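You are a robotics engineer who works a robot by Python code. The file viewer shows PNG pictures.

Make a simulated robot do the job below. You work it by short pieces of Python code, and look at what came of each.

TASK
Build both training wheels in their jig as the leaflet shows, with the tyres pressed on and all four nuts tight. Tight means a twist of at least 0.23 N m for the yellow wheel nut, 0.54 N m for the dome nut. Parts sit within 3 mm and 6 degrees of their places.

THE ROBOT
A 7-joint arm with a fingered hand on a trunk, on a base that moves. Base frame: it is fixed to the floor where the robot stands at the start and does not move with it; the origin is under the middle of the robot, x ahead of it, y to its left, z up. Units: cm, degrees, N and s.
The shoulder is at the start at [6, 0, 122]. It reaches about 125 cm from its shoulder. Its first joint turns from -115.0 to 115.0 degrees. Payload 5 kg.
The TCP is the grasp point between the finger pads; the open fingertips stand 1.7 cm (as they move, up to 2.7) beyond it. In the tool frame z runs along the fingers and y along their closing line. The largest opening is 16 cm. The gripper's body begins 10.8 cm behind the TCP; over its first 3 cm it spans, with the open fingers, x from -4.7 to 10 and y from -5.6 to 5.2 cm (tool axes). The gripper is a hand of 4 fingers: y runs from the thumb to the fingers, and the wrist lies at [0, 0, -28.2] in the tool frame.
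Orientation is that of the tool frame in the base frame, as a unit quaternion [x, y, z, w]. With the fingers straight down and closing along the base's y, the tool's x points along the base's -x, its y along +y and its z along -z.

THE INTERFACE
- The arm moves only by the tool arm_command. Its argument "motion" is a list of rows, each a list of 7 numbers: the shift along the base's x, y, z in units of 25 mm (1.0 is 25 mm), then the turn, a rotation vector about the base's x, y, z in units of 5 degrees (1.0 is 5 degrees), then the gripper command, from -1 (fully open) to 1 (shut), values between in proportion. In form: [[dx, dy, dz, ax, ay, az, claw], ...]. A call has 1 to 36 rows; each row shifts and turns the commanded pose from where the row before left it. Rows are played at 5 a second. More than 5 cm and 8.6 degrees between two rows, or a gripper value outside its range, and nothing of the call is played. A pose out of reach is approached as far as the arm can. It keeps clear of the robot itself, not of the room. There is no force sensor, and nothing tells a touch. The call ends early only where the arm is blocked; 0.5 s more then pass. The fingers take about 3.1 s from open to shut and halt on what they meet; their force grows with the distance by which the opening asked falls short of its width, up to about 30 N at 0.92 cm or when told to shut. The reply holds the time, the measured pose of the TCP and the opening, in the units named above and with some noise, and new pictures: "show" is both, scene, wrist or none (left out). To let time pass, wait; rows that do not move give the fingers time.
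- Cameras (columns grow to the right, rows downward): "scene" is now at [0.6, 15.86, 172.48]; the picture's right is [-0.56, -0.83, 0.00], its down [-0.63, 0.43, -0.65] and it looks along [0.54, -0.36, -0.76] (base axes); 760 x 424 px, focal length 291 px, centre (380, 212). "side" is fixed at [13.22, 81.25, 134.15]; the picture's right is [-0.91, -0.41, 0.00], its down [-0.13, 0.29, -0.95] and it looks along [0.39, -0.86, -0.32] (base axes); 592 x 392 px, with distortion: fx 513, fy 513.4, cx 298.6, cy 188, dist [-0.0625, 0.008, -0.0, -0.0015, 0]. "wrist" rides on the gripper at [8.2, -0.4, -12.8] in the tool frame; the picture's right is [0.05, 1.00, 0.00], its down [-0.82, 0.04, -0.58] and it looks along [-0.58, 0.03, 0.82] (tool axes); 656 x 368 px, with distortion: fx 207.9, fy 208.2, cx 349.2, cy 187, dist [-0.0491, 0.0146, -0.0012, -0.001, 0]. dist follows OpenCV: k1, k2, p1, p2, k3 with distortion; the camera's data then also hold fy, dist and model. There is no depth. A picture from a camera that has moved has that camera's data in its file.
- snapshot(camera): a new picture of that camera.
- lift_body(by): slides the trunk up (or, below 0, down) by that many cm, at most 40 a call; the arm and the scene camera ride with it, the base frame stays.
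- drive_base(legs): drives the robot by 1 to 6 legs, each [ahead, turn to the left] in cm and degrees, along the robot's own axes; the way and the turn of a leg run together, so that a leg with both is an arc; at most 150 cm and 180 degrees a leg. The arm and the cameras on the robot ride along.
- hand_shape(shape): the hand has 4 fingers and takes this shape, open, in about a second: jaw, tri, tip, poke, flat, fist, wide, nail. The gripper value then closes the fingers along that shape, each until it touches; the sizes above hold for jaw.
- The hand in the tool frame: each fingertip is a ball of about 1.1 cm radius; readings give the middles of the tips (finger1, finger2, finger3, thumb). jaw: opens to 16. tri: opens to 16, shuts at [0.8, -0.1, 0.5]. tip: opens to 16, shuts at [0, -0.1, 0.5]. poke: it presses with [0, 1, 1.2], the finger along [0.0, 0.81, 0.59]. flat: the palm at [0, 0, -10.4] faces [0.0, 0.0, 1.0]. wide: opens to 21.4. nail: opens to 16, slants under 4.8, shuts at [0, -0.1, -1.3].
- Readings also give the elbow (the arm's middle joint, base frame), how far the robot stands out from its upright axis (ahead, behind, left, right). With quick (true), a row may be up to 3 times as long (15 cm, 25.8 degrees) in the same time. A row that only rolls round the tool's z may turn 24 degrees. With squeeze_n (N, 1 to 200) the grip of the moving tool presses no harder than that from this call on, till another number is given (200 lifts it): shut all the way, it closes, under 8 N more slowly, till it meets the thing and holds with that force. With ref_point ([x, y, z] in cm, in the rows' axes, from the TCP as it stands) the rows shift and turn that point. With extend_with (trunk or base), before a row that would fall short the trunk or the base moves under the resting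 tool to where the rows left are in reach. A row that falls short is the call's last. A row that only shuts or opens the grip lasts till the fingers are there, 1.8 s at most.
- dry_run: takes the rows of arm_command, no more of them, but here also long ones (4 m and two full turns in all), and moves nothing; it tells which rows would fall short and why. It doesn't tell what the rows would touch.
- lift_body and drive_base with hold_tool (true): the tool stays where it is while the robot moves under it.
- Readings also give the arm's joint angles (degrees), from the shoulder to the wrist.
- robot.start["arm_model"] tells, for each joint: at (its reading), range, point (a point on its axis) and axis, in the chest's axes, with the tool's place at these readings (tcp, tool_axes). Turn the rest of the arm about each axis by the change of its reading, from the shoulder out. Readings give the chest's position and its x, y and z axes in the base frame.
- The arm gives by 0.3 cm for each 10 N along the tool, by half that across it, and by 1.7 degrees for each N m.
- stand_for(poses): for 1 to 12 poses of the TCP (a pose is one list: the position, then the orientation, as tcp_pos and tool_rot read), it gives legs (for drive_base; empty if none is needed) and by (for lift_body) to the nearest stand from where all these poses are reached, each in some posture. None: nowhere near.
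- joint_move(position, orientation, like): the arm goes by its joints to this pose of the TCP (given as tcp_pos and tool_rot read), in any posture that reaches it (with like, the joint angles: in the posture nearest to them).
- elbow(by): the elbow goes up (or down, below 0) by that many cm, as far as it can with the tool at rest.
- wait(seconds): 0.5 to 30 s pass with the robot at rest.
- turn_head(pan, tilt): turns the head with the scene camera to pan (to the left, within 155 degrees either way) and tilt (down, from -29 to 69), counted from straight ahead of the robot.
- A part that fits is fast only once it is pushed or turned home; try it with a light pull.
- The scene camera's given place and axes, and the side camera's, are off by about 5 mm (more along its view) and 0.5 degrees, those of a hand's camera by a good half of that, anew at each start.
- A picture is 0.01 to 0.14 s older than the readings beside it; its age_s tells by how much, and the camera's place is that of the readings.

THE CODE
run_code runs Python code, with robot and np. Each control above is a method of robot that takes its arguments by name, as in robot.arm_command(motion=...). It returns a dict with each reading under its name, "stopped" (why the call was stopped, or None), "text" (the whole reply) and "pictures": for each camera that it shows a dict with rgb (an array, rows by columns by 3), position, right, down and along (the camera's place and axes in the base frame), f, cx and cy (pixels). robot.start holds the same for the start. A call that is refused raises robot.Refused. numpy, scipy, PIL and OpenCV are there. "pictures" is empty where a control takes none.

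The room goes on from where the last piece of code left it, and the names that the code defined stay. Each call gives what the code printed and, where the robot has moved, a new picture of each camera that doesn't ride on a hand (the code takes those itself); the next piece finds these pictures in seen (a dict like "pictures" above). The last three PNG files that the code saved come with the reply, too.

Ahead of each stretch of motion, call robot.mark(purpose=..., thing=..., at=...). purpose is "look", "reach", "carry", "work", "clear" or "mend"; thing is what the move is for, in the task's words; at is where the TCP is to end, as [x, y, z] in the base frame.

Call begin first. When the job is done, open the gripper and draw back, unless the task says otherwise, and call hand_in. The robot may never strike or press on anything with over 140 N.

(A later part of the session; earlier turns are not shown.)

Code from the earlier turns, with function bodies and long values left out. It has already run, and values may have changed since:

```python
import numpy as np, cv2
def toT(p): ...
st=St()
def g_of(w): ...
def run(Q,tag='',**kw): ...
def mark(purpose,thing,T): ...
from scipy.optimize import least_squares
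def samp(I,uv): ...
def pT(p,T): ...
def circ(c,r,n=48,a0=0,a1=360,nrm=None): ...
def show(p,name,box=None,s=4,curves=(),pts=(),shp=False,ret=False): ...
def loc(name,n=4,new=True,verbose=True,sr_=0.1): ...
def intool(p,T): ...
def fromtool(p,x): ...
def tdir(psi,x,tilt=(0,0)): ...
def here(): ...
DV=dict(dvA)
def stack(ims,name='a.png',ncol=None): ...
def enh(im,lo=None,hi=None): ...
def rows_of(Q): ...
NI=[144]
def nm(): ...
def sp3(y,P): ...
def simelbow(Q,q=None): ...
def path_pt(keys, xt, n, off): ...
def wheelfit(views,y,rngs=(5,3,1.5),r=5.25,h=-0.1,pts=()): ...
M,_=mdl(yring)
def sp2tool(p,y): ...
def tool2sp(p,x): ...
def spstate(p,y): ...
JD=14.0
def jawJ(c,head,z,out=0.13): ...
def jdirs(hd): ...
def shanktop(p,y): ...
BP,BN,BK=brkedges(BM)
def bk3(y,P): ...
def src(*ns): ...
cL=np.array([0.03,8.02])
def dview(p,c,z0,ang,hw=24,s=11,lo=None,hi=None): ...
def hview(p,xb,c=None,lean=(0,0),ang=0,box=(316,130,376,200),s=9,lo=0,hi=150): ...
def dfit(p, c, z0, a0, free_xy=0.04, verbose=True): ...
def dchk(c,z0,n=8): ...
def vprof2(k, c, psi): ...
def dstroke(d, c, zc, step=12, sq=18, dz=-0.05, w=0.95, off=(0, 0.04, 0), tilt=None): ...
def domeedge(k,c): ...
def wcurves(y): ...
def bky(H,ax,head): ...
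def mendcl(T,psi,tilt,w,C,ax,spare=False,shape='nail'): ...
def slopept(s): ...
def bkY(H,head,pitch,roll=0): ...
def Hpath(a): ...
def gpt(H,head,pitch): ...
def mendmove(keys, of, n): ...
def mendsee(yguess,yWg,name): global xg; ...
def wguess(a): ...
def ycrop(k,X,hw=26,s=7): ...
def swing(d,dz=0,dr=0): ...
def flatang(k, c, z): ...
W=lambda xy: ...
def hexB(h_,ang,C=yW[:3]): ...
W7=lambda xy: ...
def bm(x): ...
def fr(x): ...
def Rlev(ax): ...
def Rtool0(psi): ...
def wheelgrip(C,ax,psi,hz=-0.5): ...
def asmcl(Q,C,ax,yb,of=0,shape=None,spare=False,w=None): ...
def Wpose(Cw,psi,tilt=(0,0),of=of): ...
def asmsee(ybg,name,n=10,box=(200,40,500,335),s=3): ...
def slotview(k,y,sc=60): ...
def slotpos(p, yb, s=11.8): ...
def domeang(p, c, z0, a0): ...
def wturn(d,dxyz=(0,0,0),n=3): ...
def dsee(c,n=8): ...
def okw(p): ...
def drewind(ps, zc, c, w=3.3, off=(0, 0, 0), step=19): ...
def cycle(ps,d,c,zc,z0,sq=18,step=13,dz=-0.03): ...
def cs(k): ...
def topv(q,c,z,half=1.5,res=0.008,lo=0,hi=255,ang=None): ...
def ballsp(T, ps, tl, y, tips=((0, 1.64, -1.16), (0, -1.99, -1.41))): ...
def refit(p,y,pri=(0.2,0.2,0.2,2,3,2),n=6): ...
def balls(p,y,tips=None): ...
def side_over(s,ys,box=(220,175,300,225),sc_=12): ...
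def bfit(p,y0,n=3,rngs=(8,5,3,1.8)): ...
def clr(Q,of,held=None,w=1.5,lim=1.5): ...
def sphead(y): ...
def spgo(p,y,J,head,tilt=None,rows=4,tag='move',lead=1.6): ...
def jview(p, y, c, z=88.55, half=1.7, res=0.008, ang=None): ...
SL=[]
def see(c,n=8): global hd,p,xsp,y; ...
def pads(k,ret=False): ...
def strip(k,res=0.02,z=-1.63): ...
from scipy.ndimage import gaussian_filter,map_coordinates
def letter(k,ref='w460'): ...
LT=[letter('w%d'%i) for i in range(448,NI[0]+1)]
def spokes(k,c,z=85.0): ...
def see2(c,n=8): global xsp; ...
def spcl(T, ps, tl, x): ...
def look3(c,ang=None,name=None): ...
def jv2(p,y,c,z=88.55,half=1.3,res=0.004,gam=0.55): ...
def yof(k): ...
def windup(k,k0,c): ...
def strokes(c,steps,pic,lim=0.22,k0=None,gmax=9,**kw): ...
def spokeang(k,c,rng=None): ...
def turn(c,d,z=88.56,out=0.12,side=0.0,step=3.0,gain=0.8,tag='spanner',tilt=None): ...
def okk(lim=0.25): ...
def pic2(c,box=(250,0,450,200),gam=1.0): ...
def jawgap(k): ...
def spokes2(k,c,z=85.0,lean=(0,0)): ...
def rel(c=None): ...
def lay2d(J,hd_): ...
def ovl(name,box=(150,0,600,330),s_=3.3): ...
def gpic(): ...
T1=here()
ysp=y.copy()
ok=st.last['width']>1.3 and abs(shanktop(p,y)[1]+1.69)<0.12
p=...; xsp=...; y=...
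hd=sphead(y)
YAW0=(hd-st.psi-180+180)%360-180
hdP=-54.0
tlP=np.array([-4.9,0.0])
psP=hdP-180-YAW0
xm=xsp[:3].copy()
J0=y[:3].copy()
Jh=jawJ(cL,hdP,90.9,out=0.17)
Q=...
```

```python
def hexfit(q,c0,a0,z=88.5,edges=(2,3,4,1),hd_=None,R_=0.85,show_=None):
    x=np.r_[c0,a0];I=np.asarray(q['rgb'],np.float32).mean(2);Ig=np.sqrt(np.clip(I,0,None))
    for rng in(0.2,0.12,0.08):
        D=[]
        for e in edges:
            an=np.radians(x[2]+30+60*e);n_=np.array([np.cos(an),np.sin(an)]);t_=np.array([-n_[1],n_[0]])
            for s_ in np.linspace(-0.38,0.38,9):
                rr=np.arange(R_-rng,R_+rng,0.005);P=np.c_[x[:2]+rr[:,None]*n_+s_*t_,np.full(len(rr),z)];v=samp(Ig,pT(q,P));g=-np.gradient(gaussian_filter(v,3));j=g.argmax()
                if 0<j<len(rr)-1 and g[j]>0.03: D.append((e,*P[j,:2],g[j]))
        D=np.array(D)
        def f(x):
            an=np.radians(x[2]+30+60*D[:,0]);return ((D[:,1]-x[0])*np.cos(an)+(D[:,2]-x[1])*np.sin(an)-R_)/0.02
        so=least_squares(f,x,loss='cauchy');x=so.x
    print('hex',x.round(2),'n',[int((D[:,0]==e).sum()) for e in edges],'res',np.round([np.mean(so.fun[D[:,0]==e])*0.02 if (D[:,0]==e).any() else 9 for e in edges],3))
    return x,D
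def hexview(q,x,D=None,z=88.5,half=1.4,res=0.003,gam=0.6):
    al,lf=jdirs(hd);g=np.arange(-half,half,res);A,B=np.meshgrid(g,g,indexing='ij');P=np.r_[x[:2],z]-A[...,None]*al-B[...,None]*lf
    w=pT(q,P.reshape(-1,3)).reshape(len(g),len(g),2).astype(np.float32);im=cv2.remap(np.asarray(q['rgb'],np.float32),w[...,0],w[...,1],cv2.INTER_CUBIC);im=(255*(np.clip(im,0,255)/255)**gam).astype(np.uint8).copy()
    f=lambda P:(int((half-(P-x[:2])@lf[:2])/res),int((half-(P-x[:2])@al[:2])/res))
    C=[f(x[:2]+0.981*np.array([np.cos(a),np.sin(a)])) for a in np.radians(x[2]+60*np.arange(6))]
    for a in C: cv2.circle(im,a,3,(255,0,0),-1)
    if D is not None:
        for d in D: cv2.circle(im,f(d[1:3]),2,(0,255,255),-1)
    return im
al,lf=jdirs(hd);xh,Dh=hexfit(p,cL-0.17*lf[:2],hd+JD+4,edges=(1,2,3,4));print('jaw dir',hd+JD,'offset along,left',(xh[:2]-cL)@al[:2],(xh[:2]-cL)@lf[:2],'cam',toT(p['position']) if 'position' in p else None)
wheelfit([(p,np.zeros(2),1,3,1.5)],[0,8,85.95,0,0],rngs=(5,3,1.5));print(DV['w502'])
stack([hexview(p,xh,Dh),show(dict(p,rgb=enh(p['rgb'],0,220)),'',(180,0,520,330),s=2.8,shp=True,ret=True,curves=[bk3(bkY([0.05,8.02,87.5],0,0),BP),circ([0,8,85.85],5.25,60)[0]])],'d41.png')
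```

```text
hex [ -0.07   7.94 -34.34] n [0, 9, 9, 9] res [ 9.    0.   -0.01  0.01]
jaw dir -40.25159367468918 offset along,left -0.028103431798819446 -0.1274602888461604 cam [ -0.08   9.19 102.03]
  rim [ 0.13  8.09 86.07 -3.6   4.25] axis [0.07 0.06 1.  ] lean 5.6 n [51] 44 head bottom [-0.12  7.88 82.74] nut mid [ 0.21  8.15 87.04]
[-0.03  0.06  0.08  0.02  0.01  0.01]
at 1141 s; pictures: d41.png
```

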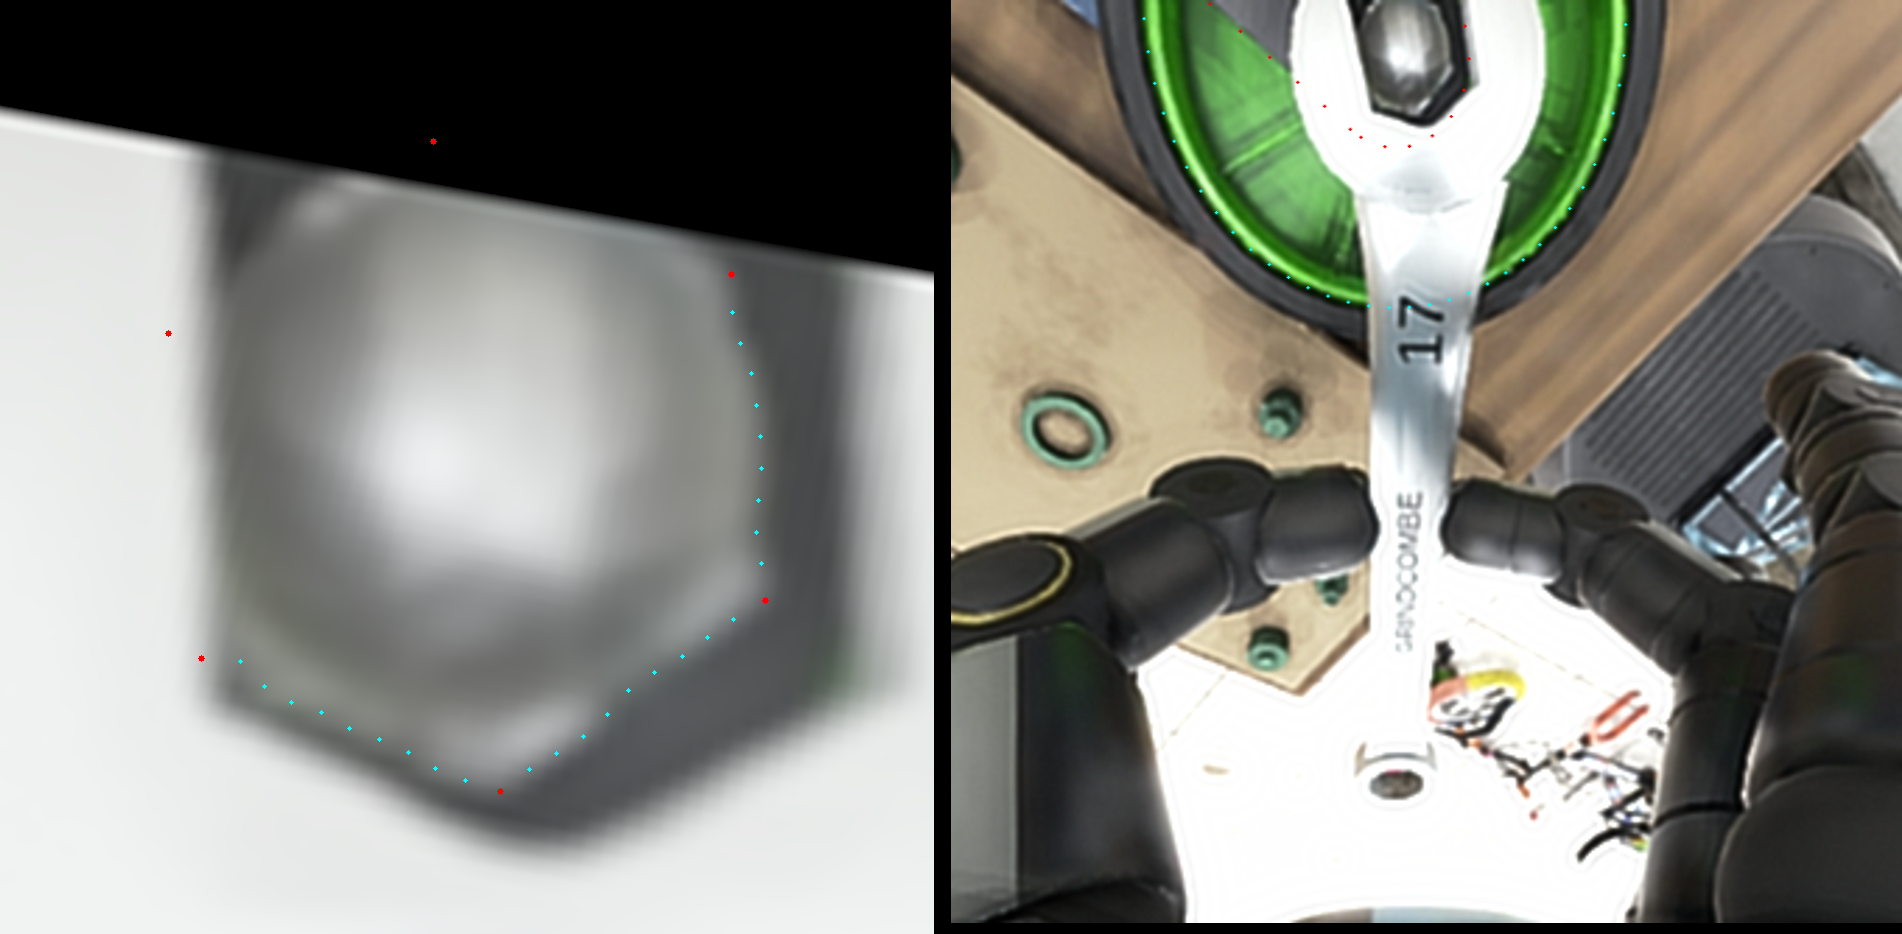

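```python
cL2=xh[:2].copy();hdP=-48.6
spgo(p,y,jawJ(cL2,hdP,89.6,out=0.15),hdP,tilt=[-4.0,0.2],rows=6,lead=2.0)
im=see(cL2);rel(cL2);xh,Dh=hexfit(p,cL2,hd+JD,edges=(2,3),R_=0.85);al,lf=jdirs(hd);print('nut-jaw angle',xh[2]-hd-JD,'along,left',(xh[:2]-y[:2])@al[:2],(xh[:2]-y[:2])@lf[:2])
stack([show(p,'',(290,0,410,100),s=7,shp=True,ret=True,curves=[sp3(y,M)]),hexview(p,xh,Dh,gam=0.9)],'d41.png')
```

```text
w503 az 131.4 J [-0.14  7.97 89.61] axis: along 0.07 left 0.02 | pitch -0.7 roll -0.5 | shank y -0.136 z -1.65 yaw -0.29 Jz -1.42 Jx 8.80| lag 0.03 (-0.12) along -0.12 z 0.61 rx 0.02 rz -0.53 | w 1.20 f 1.60 t -2.05
   normal along 0.8 left 0.3 | nut lean along 0.3 left -0.2 | rel roll 0.5
hex [ -0.08   7.95 -33.48] n [9, 9] res [ 0. -0.]
nut-jaw angle 1.1648909768988602 along,left 0.05573398515643757 0.020084124871837365
at 1143 s; pictures: scene, side, d41.png
```

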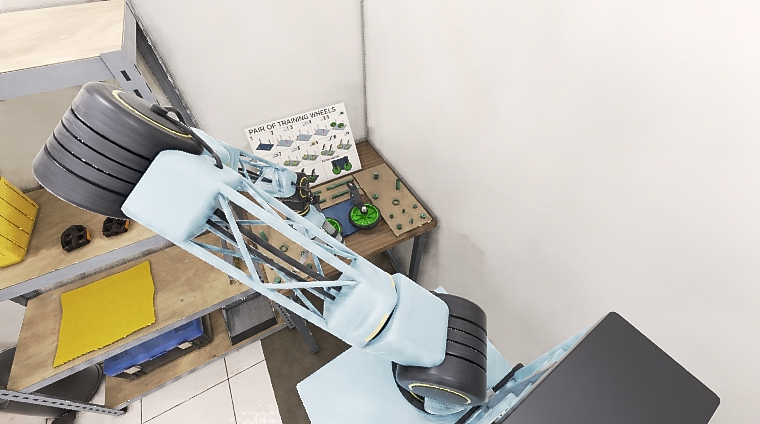

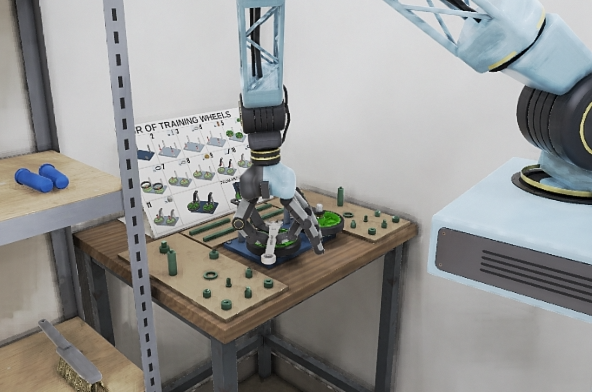

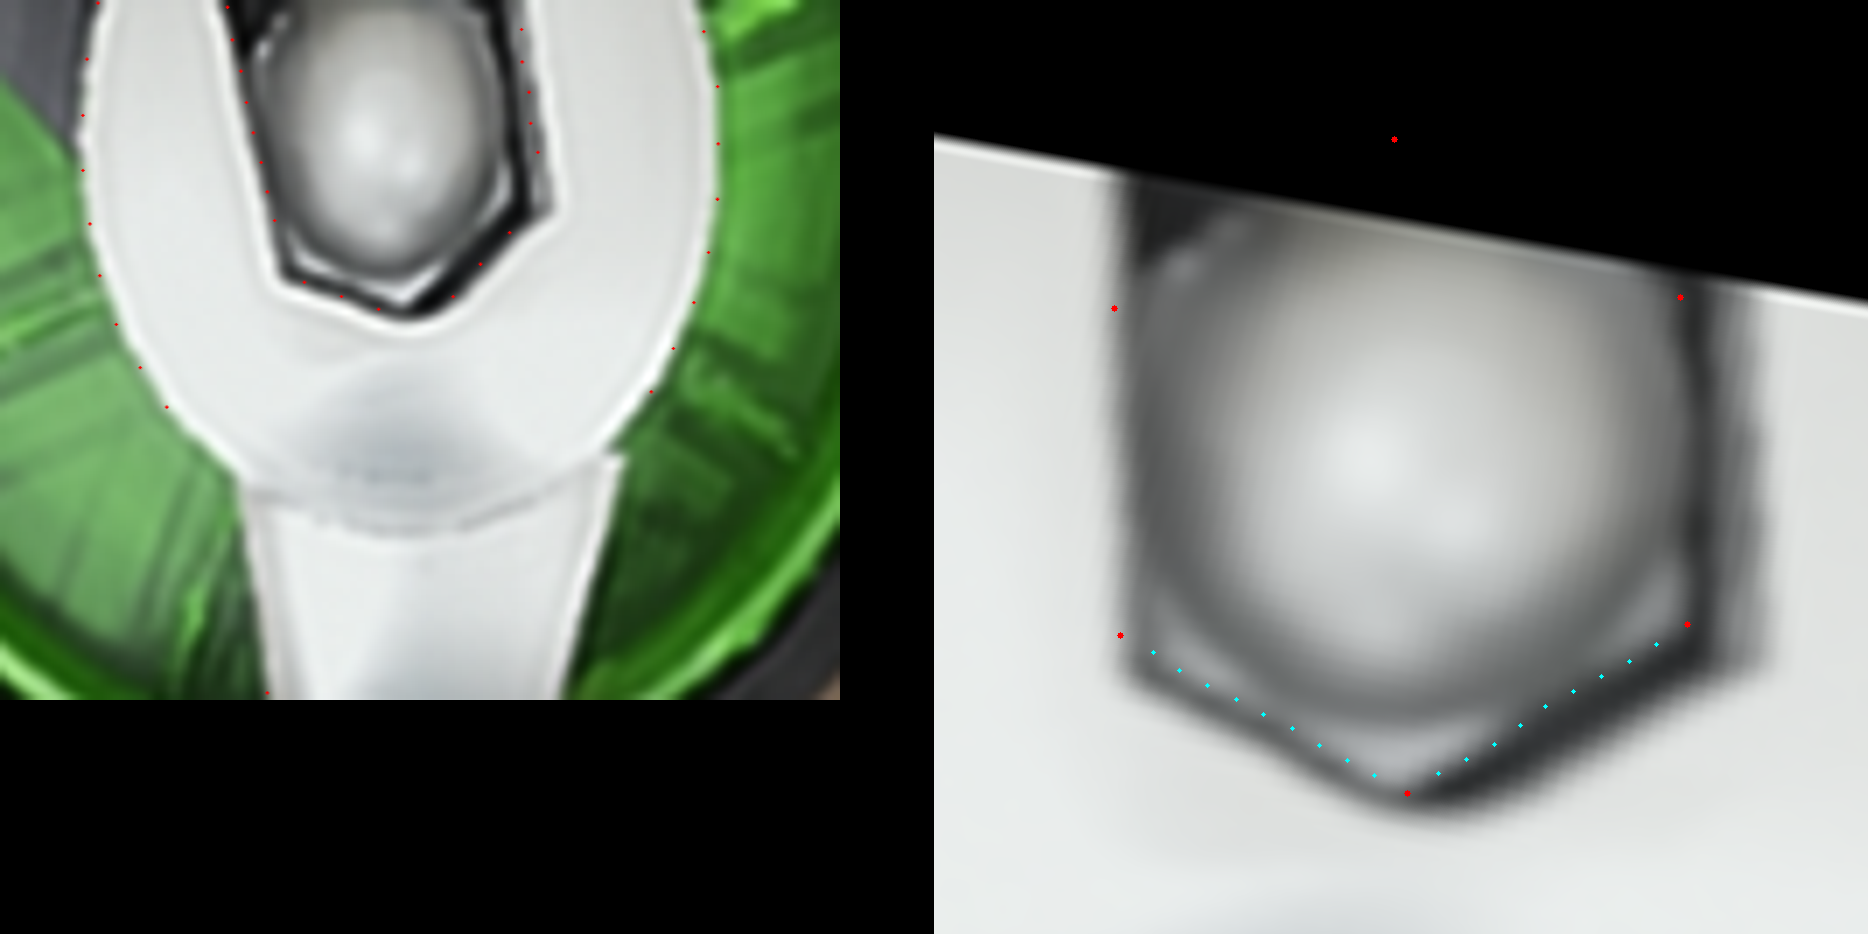

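```python
cL2=xh[:2].copy()
xn=intool(p,y[:3]);c0=here()+tdir(st.psi,xn,st.tilt);ps0=st.psi;d2=-0.07*al+0.015*lf
Q=[np.r_[c0+d2*b+[0,0,dz]-tdir(ps0+dp,xn,st.tilt),ps0+dp,st.tilt,1.0] for dp,b,dz in((0.8,0.6,-0.08),(1.5,1,-0.22),(1.3,1,-0.38),(0.8,1,-0.55),(0.4,1,-0.72),(0.2,1,-0.84))]
run(np.array(Q),'on',quiet=True)
im=see(cL2);rel(cL2);LT.append(letter('w%d'%NI[0]));xh,Dh=hexfit(p,cL2,hd+JD,edges=(2,3),R_=0.85);al,lf=jdirs(hd);print('nut-jaw angle',xh[2]-hd-JD,'along,left',(xh[:2]-y[:2])@al[:2],(xh[:2]-y[:2])@lf[:2])
stack([show(p,'',(290,0,410,100),s=7,shp=True,ret=True,curves=[sp3(y,M)]),hexview(p,xh,Dh,gam=0.9)],'d41.png')
```

```text
w504 az 131.5 J [-0.18  8.08 88.68] axis: along 0.15 left -0.06 | pitch -1.1 roll -1.1 | shank y -0.138 z -1.65 yaw -0.35 Jz -1.37 Jx 8.80| lag -0.03 (-0.12) along -0.17 z 0.56 rx -0.07 rz 0.03 | w 1.20 f 1.60 t -2.05
   normal along 1.3 left 0.8 | nut lean along -0.6 left 0.6 | rel roll 0.2
w504 shank -0.084 yaw -1.02 dx 0.065 | thumb -0.820 finger 0.566 gap 1.386 | in thumb -0.736 in finger -0.650 diff 0.086 | corr 0.91
hex [ -0.04   7.98 -32.82] n [9, 9] res [ 0. -0.]
nut-jaw angle 1.6888241790569651 along,left 0.16724219596646292 -0.006996041781318657
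at 1144 s; pictures: scene, side, d41.png
```

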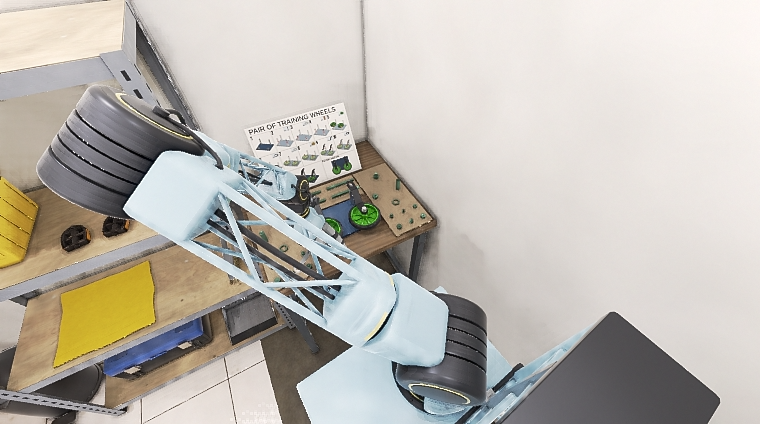

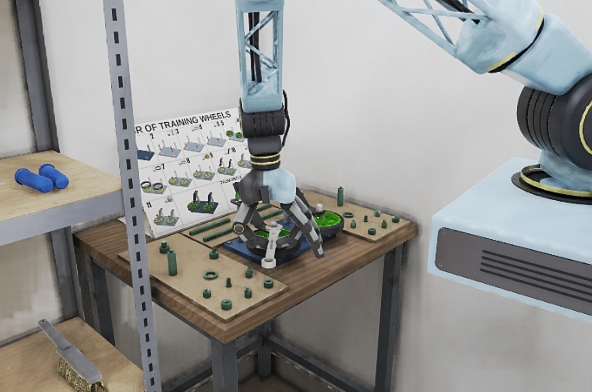

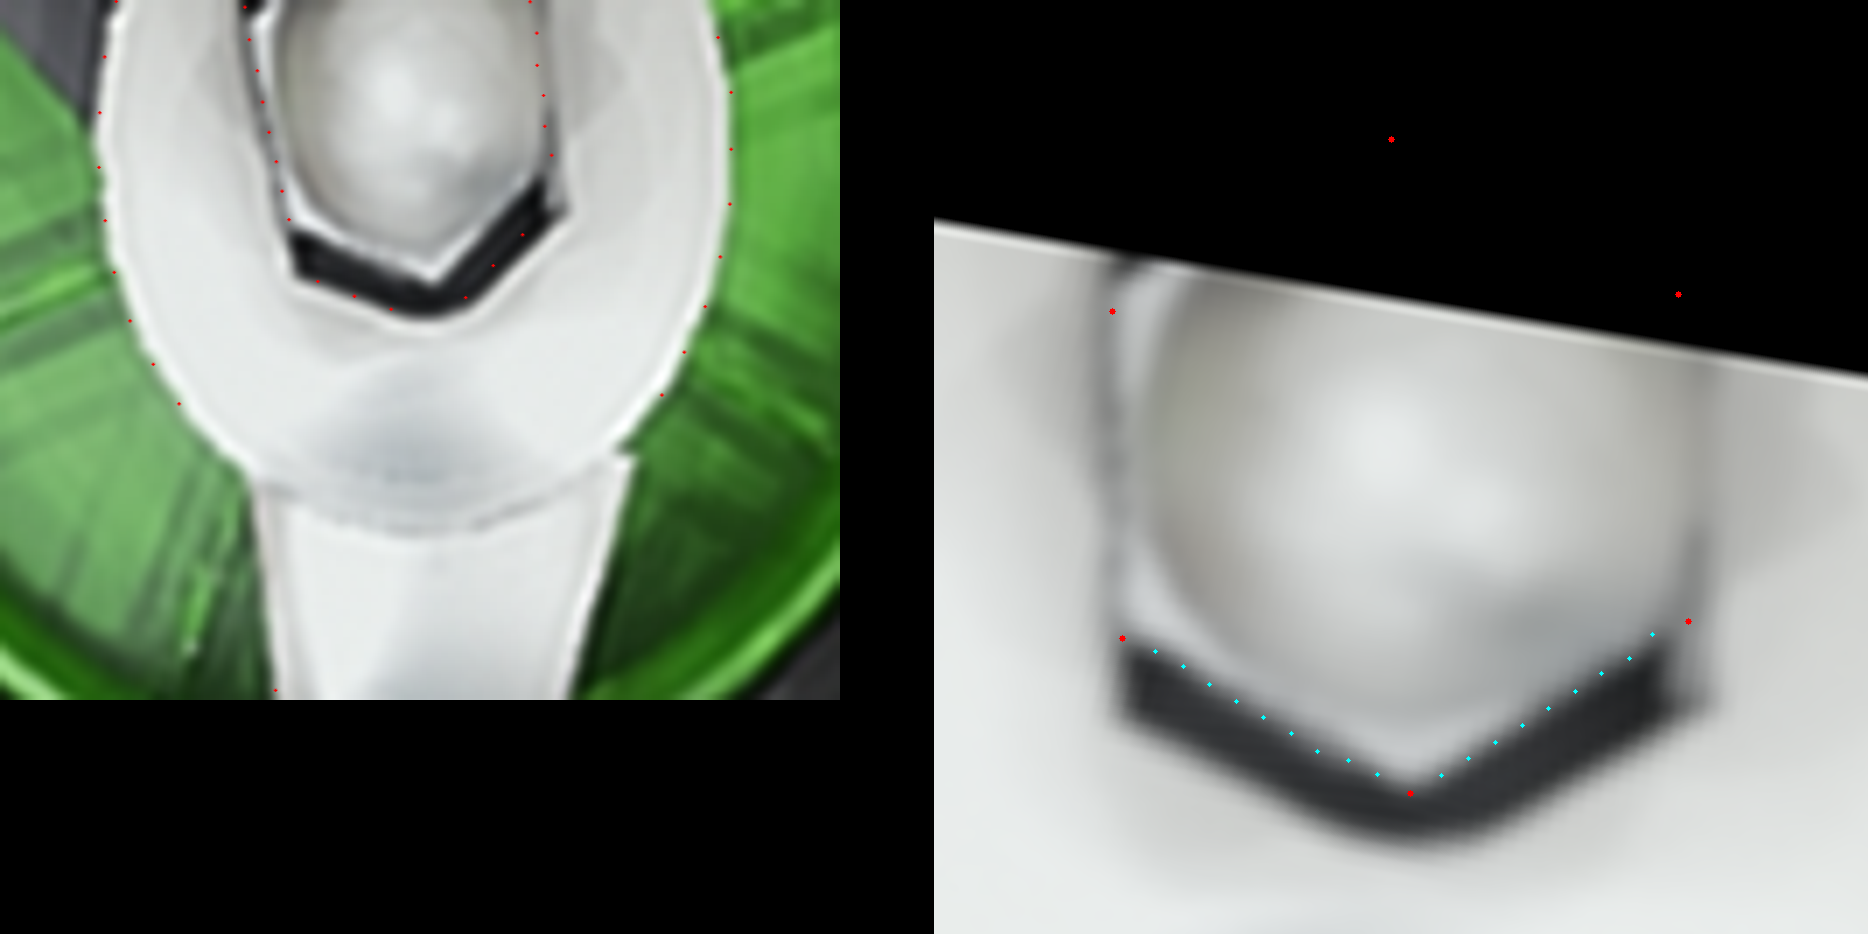

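```python
cL3=np.array([-0.02,8.0]);X0=xsp[:3].copy();YAW0=-0.3;KL='w%d'%NI[0];SH0=LT[-1]['shank'];LAG0=0.0
def okk(lim=0.25):
    r=SL[-1];return np.hypot(r['lf'],r['al']-0.1)<lim and r['sh'][1]<-1.5 and r['w']>1.1 and abs(r['J'][2]-88.75)<0.3 and LT[-1]['shank']-SH0<0.16 and r['lag']<0.25
mark('work','left dome nut',np.r_[cL3,88.7]-tdir(-265,X0,st.tilt))
strokes(cL3,[-9,-8],'d42.png',lim=0.4,k0=KL,z=88.72,out=0.13,step=2.5,gain=0.6);rel(cL3)
```

```text
w505 az 123.0 J [-0.11  8.16 88.77] axis: along 0.17 left -0.06 | pitch -0.6 roll -0.6 | shank y -0.118 z -1.67 yaw 0.14 Jz -1.49 Jx 8.79| lag 0.00 (-0.17) along -0.20 z 0.52 rx 0.01 rz -0.16 | w 1.16 f 1.60 t -2.05
w505 shank -0.073 yaw -0.55 dx 0.066 | thumb -0.807 finger 0.583 gap 1.390 | in thumb -0.735 in finger -0.656 diff 0.079 | corr 0.86
   bolt turned (np.float64(-4.5), np.float32(0.86))
w506 az 116.7 J [ 0.02  8.15 88.77] axis: along 0.09 left -0.13 | pitch -0.5 roll -1.0 | shank y -0.083 z -1.65 yaw 1.89 Jz -1.50 Jx 8.76| lag 0.18 (0.19) along -0.14 z 0.49 rx -0.22 rz -0.17 | w 1.16 f 1.60 t -2.05
w506 shank -0.056 yaw 1.25 dx 0.048 | thumb -0.780 finger 0.609 gap 1.389 | in thumb -0.723 in finger -0.666 diff 0.058 | corr 0.82
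   bolt turned (np.float64(-6.1), np.float32(0.91))
   normal along 0.7 left 0.9 | nut lean along 0.1 left 1.4 | rel roll -0.5
at 1147 s; pictures: scene, side, d42.png
```

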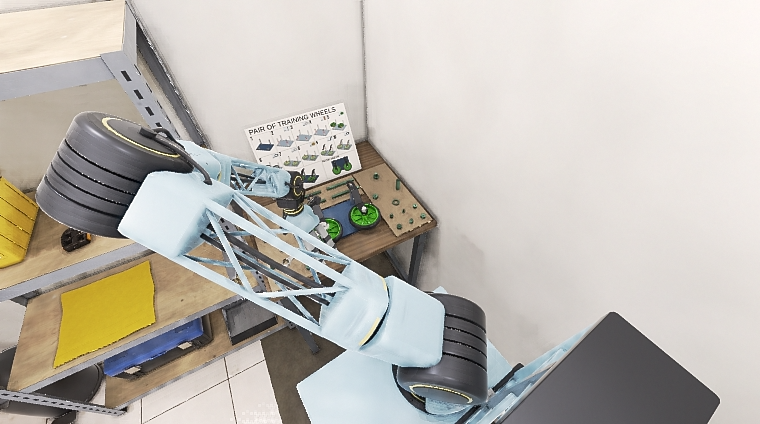

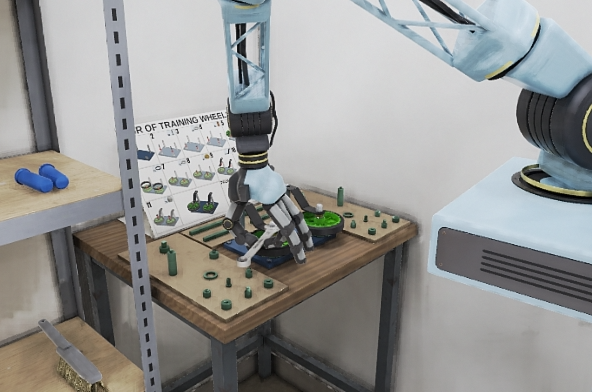

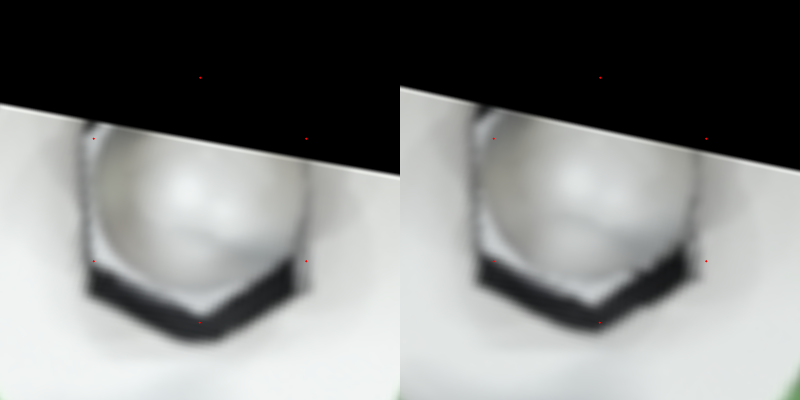

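```python
def okk(lim=0.25):
    r=SL[-1];return np.hypot(r['lf'],r['al']-0.1)<lim and r['sh'][1]<-1.5 and r['w']>1.1 and abs(r['J'][2]-88.75)<0.3 and LT[-1]['shank']-SH0<0.16 and r['lag']<0.42
strokes(cL3,[-7,-6],'d42.png',lim=0.5,k0=KL,z=88.72,out=0.12,step=2,gain=0.5);rel(cL3)
print([(a['k'],round(a['shank'],3)) for a in LT if 459<int(a['k'][1:])<487])
ovl('d43.png',(130,0,580,330),3)
```

```text
w507 az 110.3 J [ 0.09  8.22 88.69] axis: along 0.12 left -0.21 | pitch -0.4 roll -1.7 | shank y -0.041 z -1.65 yaw 2.46 Jz -1.54 Jx 8.77| lag 0.25 (0.18) along -0.17 z 0.37 rx 0.16 rz -0.11 | w 1.16 f 1.60 t -1.92
w507 shank -0.014 yaw 1.71 dx 0.076 | thumb -0.752 finger 0.660 gap 1.412 | in thumb -0.738 in finger -0.674 diff 0.064 | corr 0.75
   bolt turned (np.float64(-7.4), np.float32(0.9))
w508 az 105.2 J [ 0.19  8.23 88.75] axis: along 0.10 left -0.29 | pitch -1.0 roll -2.4 | shank y 0.043 z -1.57 yaw 3.40 Jz -1.37 Jx 8.74| lag 0.32 (0.15) along -0.15 z 0.52 rx -0.15 rz 0.01 | w 1.16 f 1.67 t -1.92
w508 shank 0.053 yaw 2.59 dx 0.114 | thumb -0.666 finger 0.736 gap 1.402 | in thumb -0.719 in finger -0.683 diff 0.037 | corr 0.66
   bolt turned (np.float64(-8.0), np.float32(0.89))
   normal along 1.5 left 2.1 | nut lean along -0.0 left 3.1 | rel roll -1.0
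[('w460', np.float64(0.0)), ('w461', np.float64(0.006)), ('w462', np.float64(0.039)), ('w463', np.float64(0.069)), ('w464', np.float64(0.106)), ('w465', np.float64(0.13)), ('w466', np.float64(0.17)), ('w467', np.float64(0.112)), ('w468', np.float64(0.074)), ('w469', np.float64(0.055)), ('w471', np.float64(0.054)), ('w473', np.float64(0.051)), ('w474', np.float64(0.032)), ('w475', np.float64(0.03)), ('w476', np.float64(0.026)), ('w479', np.float64(0.015)), ('w480', np.float64(0.031)), ('w481', np.float64(0.042)), ('w482', np.float64(0.105)), ('w483', np.float64(0.189)), ('w484', np.float64(0.233)), ('w485', np.float64(0.111)), ('w486', np.float64(-0.022))]
at 1149 s; pictures: scene, side, d42.png, d43.png
```

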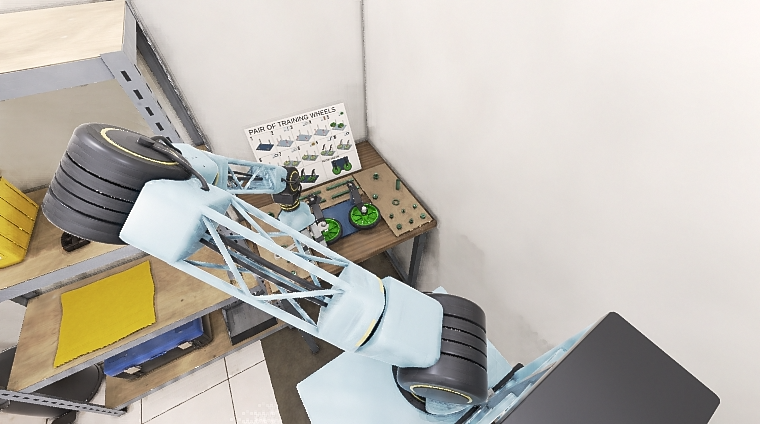

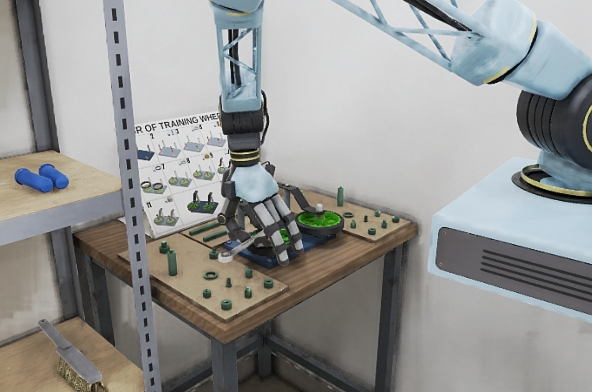

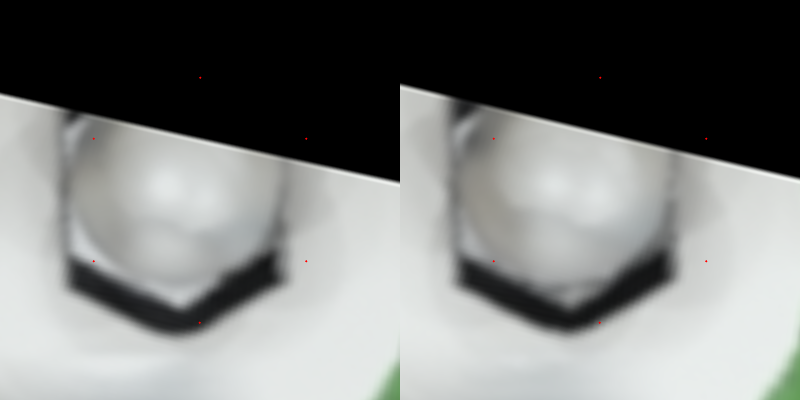

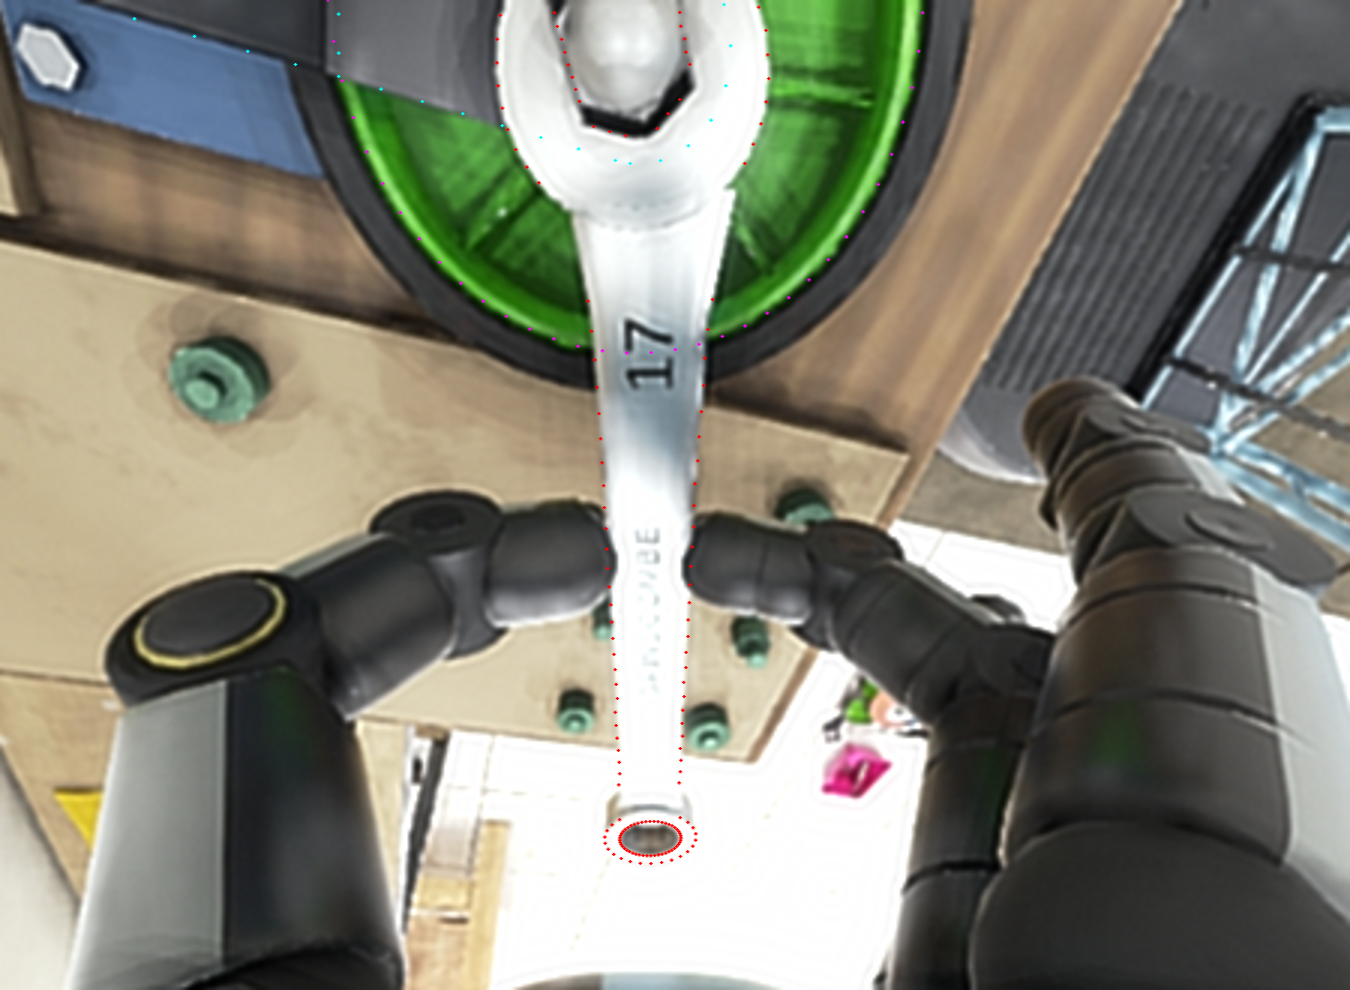

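```python
def okk(lim=0.25):
    r=SL[-1];return np.hypot(r['lf'],r['al']-0.1)<lim and r['sh'][1]<-1.45 and r['w']>1.1 and abs(r['J'][2]-88.75)<0.3 and LT[-1]['shank']-SH0<0.225 and r['lag']<0.5
strokes(cL3,[-5,-4],'d42.png',lim=0.55,k0=KL,z=88.72,out=0.12,step=1.7,gain=0.5);rel(cL3)
print(balls(p,y),st.last['fingertips'])
xh,Dh=hexfit(p,y[:2]+0.12*jdirs(hd)[0][:2],hd+JD,edges=(2,3),R_=0.85);print('nut-jaw angle',xh[2]-hd-JD)
ovl('d43.png',(130,0,580,330),3)
```

```text
w509 az 100.7 J [ 0.31  8.29 88.77] axis: along 0.12 left -0.42 | pitch -0.2 roll -4.2 | shank y 0.124 z -1.51 yaw 3.83 Jz -1.42 Jx 8.71| lag 0.25 (0.21) along -0.16 z 0.51 rx -0.07 rz -0.01 | w 1.16 f 1.78 t -1.84
w509 shank 0.140 yaw 2.60 dx 0.148 | thumb -0.603 finger 0.801 gap 1.404 | in thumb -0.744 in finger -0.660 diff 0.084 | corr 0.74
   bolt turned (np.float64(-8.8), np.float32(0.86))
w510 az 98.0 J [ 0.35  8.33 88.79] axis: along 0.17 left -0.47 | pitch 0.3 roll -4.2 | shank y 0.163 z -1.46 yaw 5.19 Jz -1.47 Jx 8.66| lag 0.38 (0.28) along -0.18 z 0.52 rx -0.05 rz -0.08 | w 1.16 f 1.96 t -1.80
w510 shank -0.036 yaw 5.36 dx 0.043 | thumb -0.559 finger 0.874 gap 1.432 | in thumb -0.523 in finger -0.909 diff -0.386 | corr 0.29
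   bolt turned (np.float64(-9.1), np.float32(0.83))
   normal along 0.7 left 4.1 | nut lean along -0.7 left 4.8 | rel roll -0.7
[[-1.79, -0.42, -0.39], [1.96, -0.72, 0.04]] [[3.04, 9.46, 0.47], [0.04, 1.96, -1.07], [-2.99, 9.35, 0.41], [-0.03, -1.8, -1.49]]
hex [  0.38   8.13 -64.17] n [9, 9] res [-0. -0.]
nut-jaw angle 3.8050775485830712
at 1151 s; pictures: scene, side, d42.png, d43.png
```

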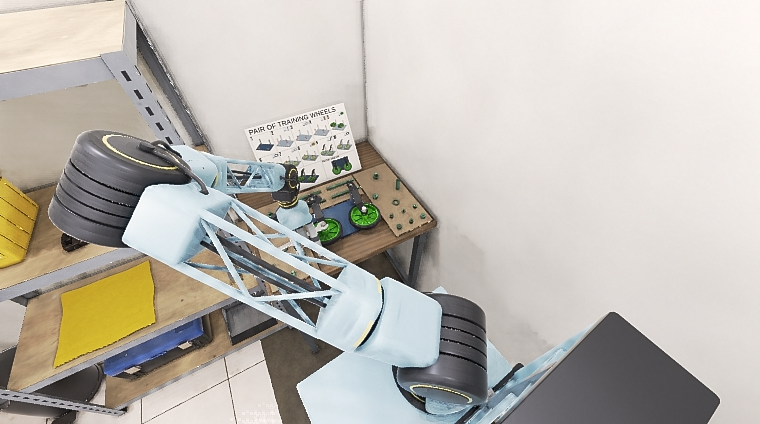

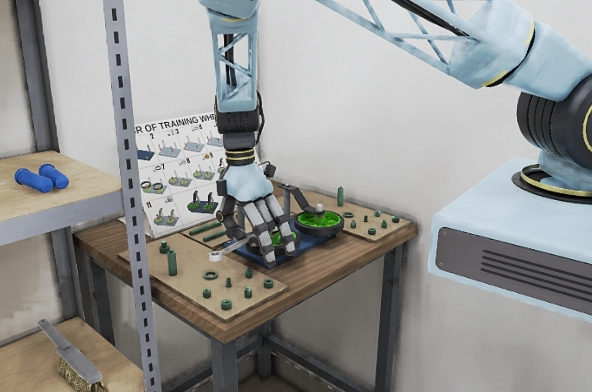

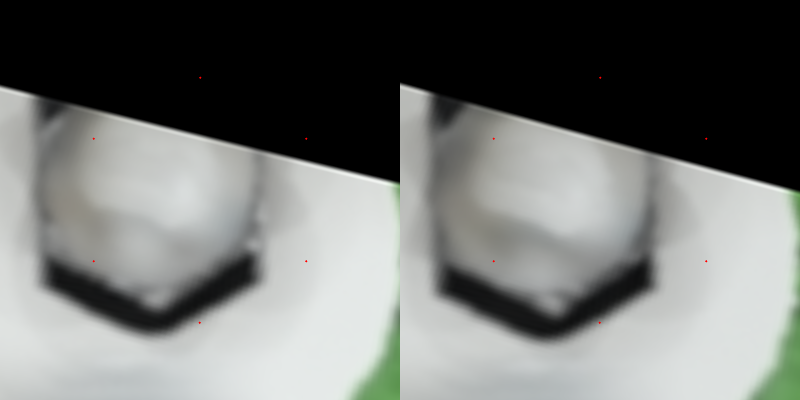

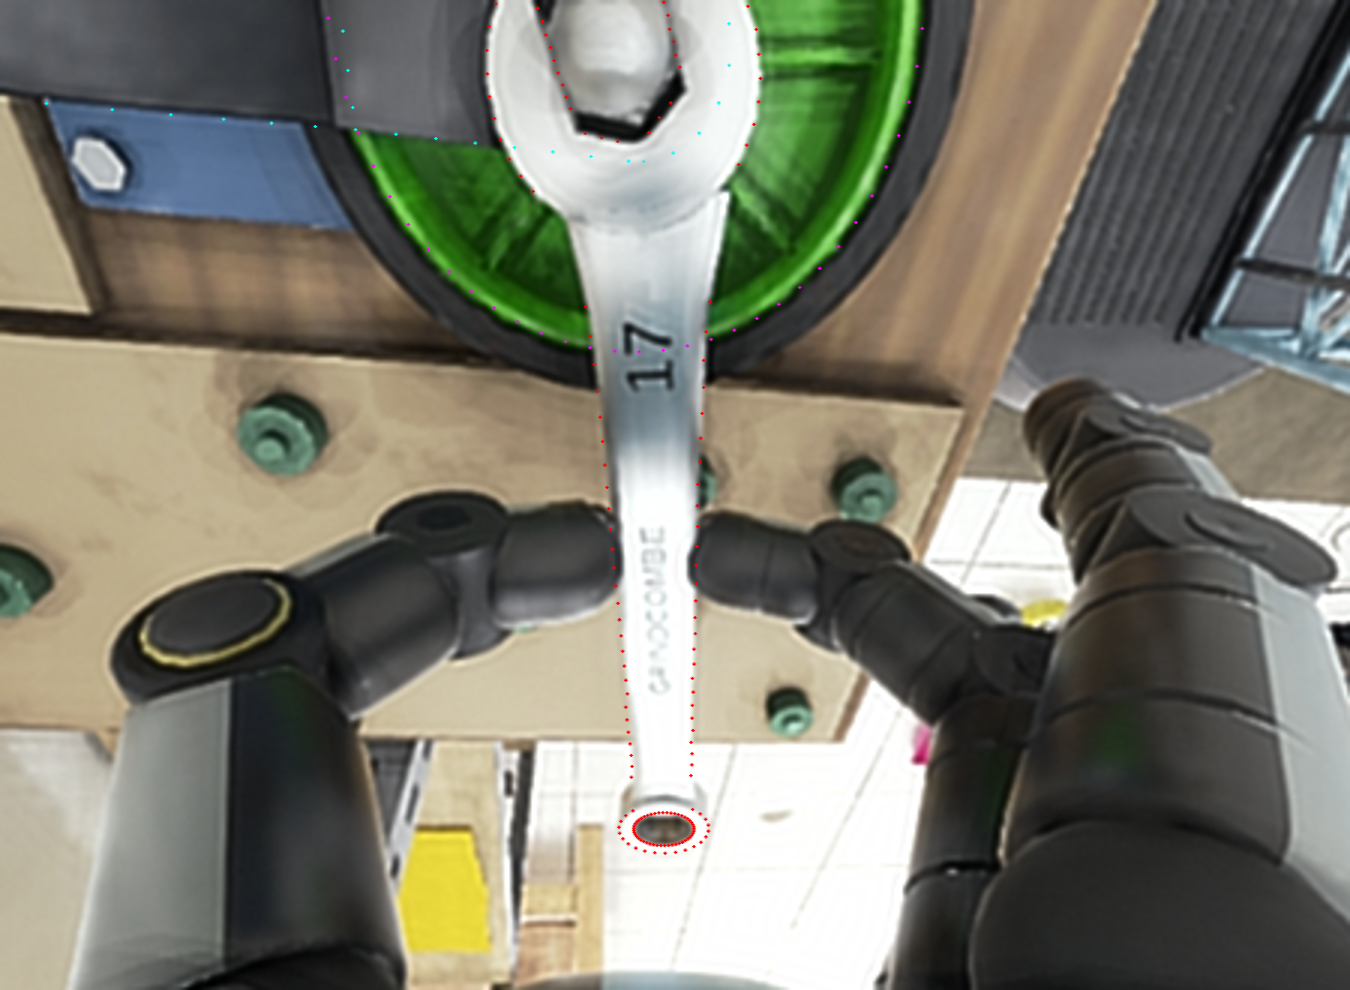

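```python
print(xsp.round(2),st.off,st.psi,st.tilt,here())
offF=np.array([-0.1,0.17,0.52])
xf=np.array([0,0.86,-1.1]);xp=np.array([0,0.0,-1.3]);t0=np.array(st.tilt);ps0=st.psi;cf=here()+tdir(ps0,xf,t0)
Q=[np.r_[cf-tdir(ps0,xf,t0+[a,0]),ps0,t0+[a,0],1.0] for a in(-1.2,-3.3,-5.2,-6)]
t1=t0+[-6,0];P1=Q[-1][:3]+tdir(ps0,xp,t1)
def pinchat(az,c=cL3,z=88.75,out=0.15,L=8.68):
    yy=np.r_[jawJ(c,az-180,z,out),0,0,az-180+90.4];return sp3(yy,[[-10.04,-8.86+L-0.35,80.89-0.2]])[0]
print('pinch now',fromtool(p,np.array([0,0.163,-1.26])),'model at 98',pinchat(98,xh[:2],out=0.17),'cmd',P1+offF)
r1=P1+offF-np.r_[cL3,0];print('cmd az',np.degrees(np.arctan2(r1[1],r1[0])),np.hypot(*r1[:2]));r2=pinchat(105.7)-np.r_[cL3,0];print('goal az',np.degrees(np.arctan2(r2[1],r2[0])),np.hypot(*r2[:2]),r2[2])
```

```text
[   8.66   -0.87   -1.47  120.54 -133.     -0.58] [-0.39  0.16  0.52] -267.1576475464419 [-4.   0.2] [-0.65 16.77 86.85]
pinch now [-1.11 16.93 88.64] model at 98 [-1.13 16.91 88.64] cmd [-0.65 16.95 88.58]
cmd az 94.0168058025575 8.970751296941899
goal az 107.45174598049408 8.897409752470427 88.64
at 1151 s; pictures: none, as the robot has not moved
```

```python
def arcrows(Q0,az1,r1_,z1,ps1,tl1,fr):
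    # from the last commanded row Q0 round the left nut to a new place of the pinch
    P0=Q0[:3]+tdir(Q0[3],xp,Q0[4:6])+offF-np.r_[cL3,0];a0=np.degrees(np.arctan2(P0[1],P0[0]));r0=np.hypot(*P0[:2]);out=[]
    for f in fr:
        a=np.radians(a0+(az1-a0)*f);r=r0+(r1_-r0)*f;ps=Q0[3]+(ps1-Q0[3])*f;tl=Q0[4:6]+(np.array(tl1)-Q0[4:6])*f
        out.append(np.r_[np.r_[cL3+r*np.array([np.cos(a),np.sin(a)]),P0[2]+(z1-P0[2])*f]-offF-tdir(ps,xp,tl),ps,tl,1.0])
    return out
Q2=arcrows(Q[-1],94+8.5,8.92,88.56,ps0+8.2,[-7.5,0.2],(0.12,0.35,0.6,0.85,1))
mark('clear','left dome nut',Q2[-1][:3]+offF)
run(np.array(Q+Q2),'unload',quiet=True)
see(cL3);rel(cL3);print(balls(p,y),st.last['fingertips'])
def nutjaw():
    global xh,Dh
    al,lf=jdirs(hd);xh,Dh=hexfit(p,y[:2]+0.14*al[:2],hd+JD+1,edges=(2,3),R_=0.85);print('   nut-jaw angle %.1f along %.2f left %.2f'%(xh[2]-hd-JD,(xh[:2]-y[:2])@al[:2],(xh[:2]-y[:2])@lf[:2]),'bolt',windup('w%d'%NI[0],KL,cL3))
nutjaw()
stack([show(dict(p,rgb=enh(p['rgb'],0,245)),'',(270,0,430,300),s=3.1,shp=True,ret=True,curves=[sp3(y,M)]),hexview(p,xh,Dh,gam=1.1)],'d44.png')
```

```text
w511 az 104.0 J [ 0.24  8.31 88.8 ] axis: along 0.15 left -0.37 | pitch 1.4 roll -4.7 | shank y -0.007 z -1.48 yaw 2.97 Jz -1.64 Jx 8.71| lag 0.24 (0.23) along -0.23 z 0.46 rx -0.06 rz -0.09 | w 1.17 f 1.72 t -1.91
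   normal along -0.3 left 4.8 | nut lean along -0.5 left 3.9 | rel roll 1.0
[[-1.74, -0.47, -0.28], [1.89, -0.59, -0.26]] [[3.04, 9.46, 0.47], [0.04, 1.72, -1.11], [-2.99, 9.35, 0.41], [-0.06, -1.91, -1.32]]
hex [  0.3    8.12 -58.93] n [9, 9] res [-0. -0.]
   nut-jaw angle 3.1 along 0.20 left -0.03 bolt (np.float64(-4.9), np.float32(0.87))
at 1153 s; pictures: scene, side, d44.png
```

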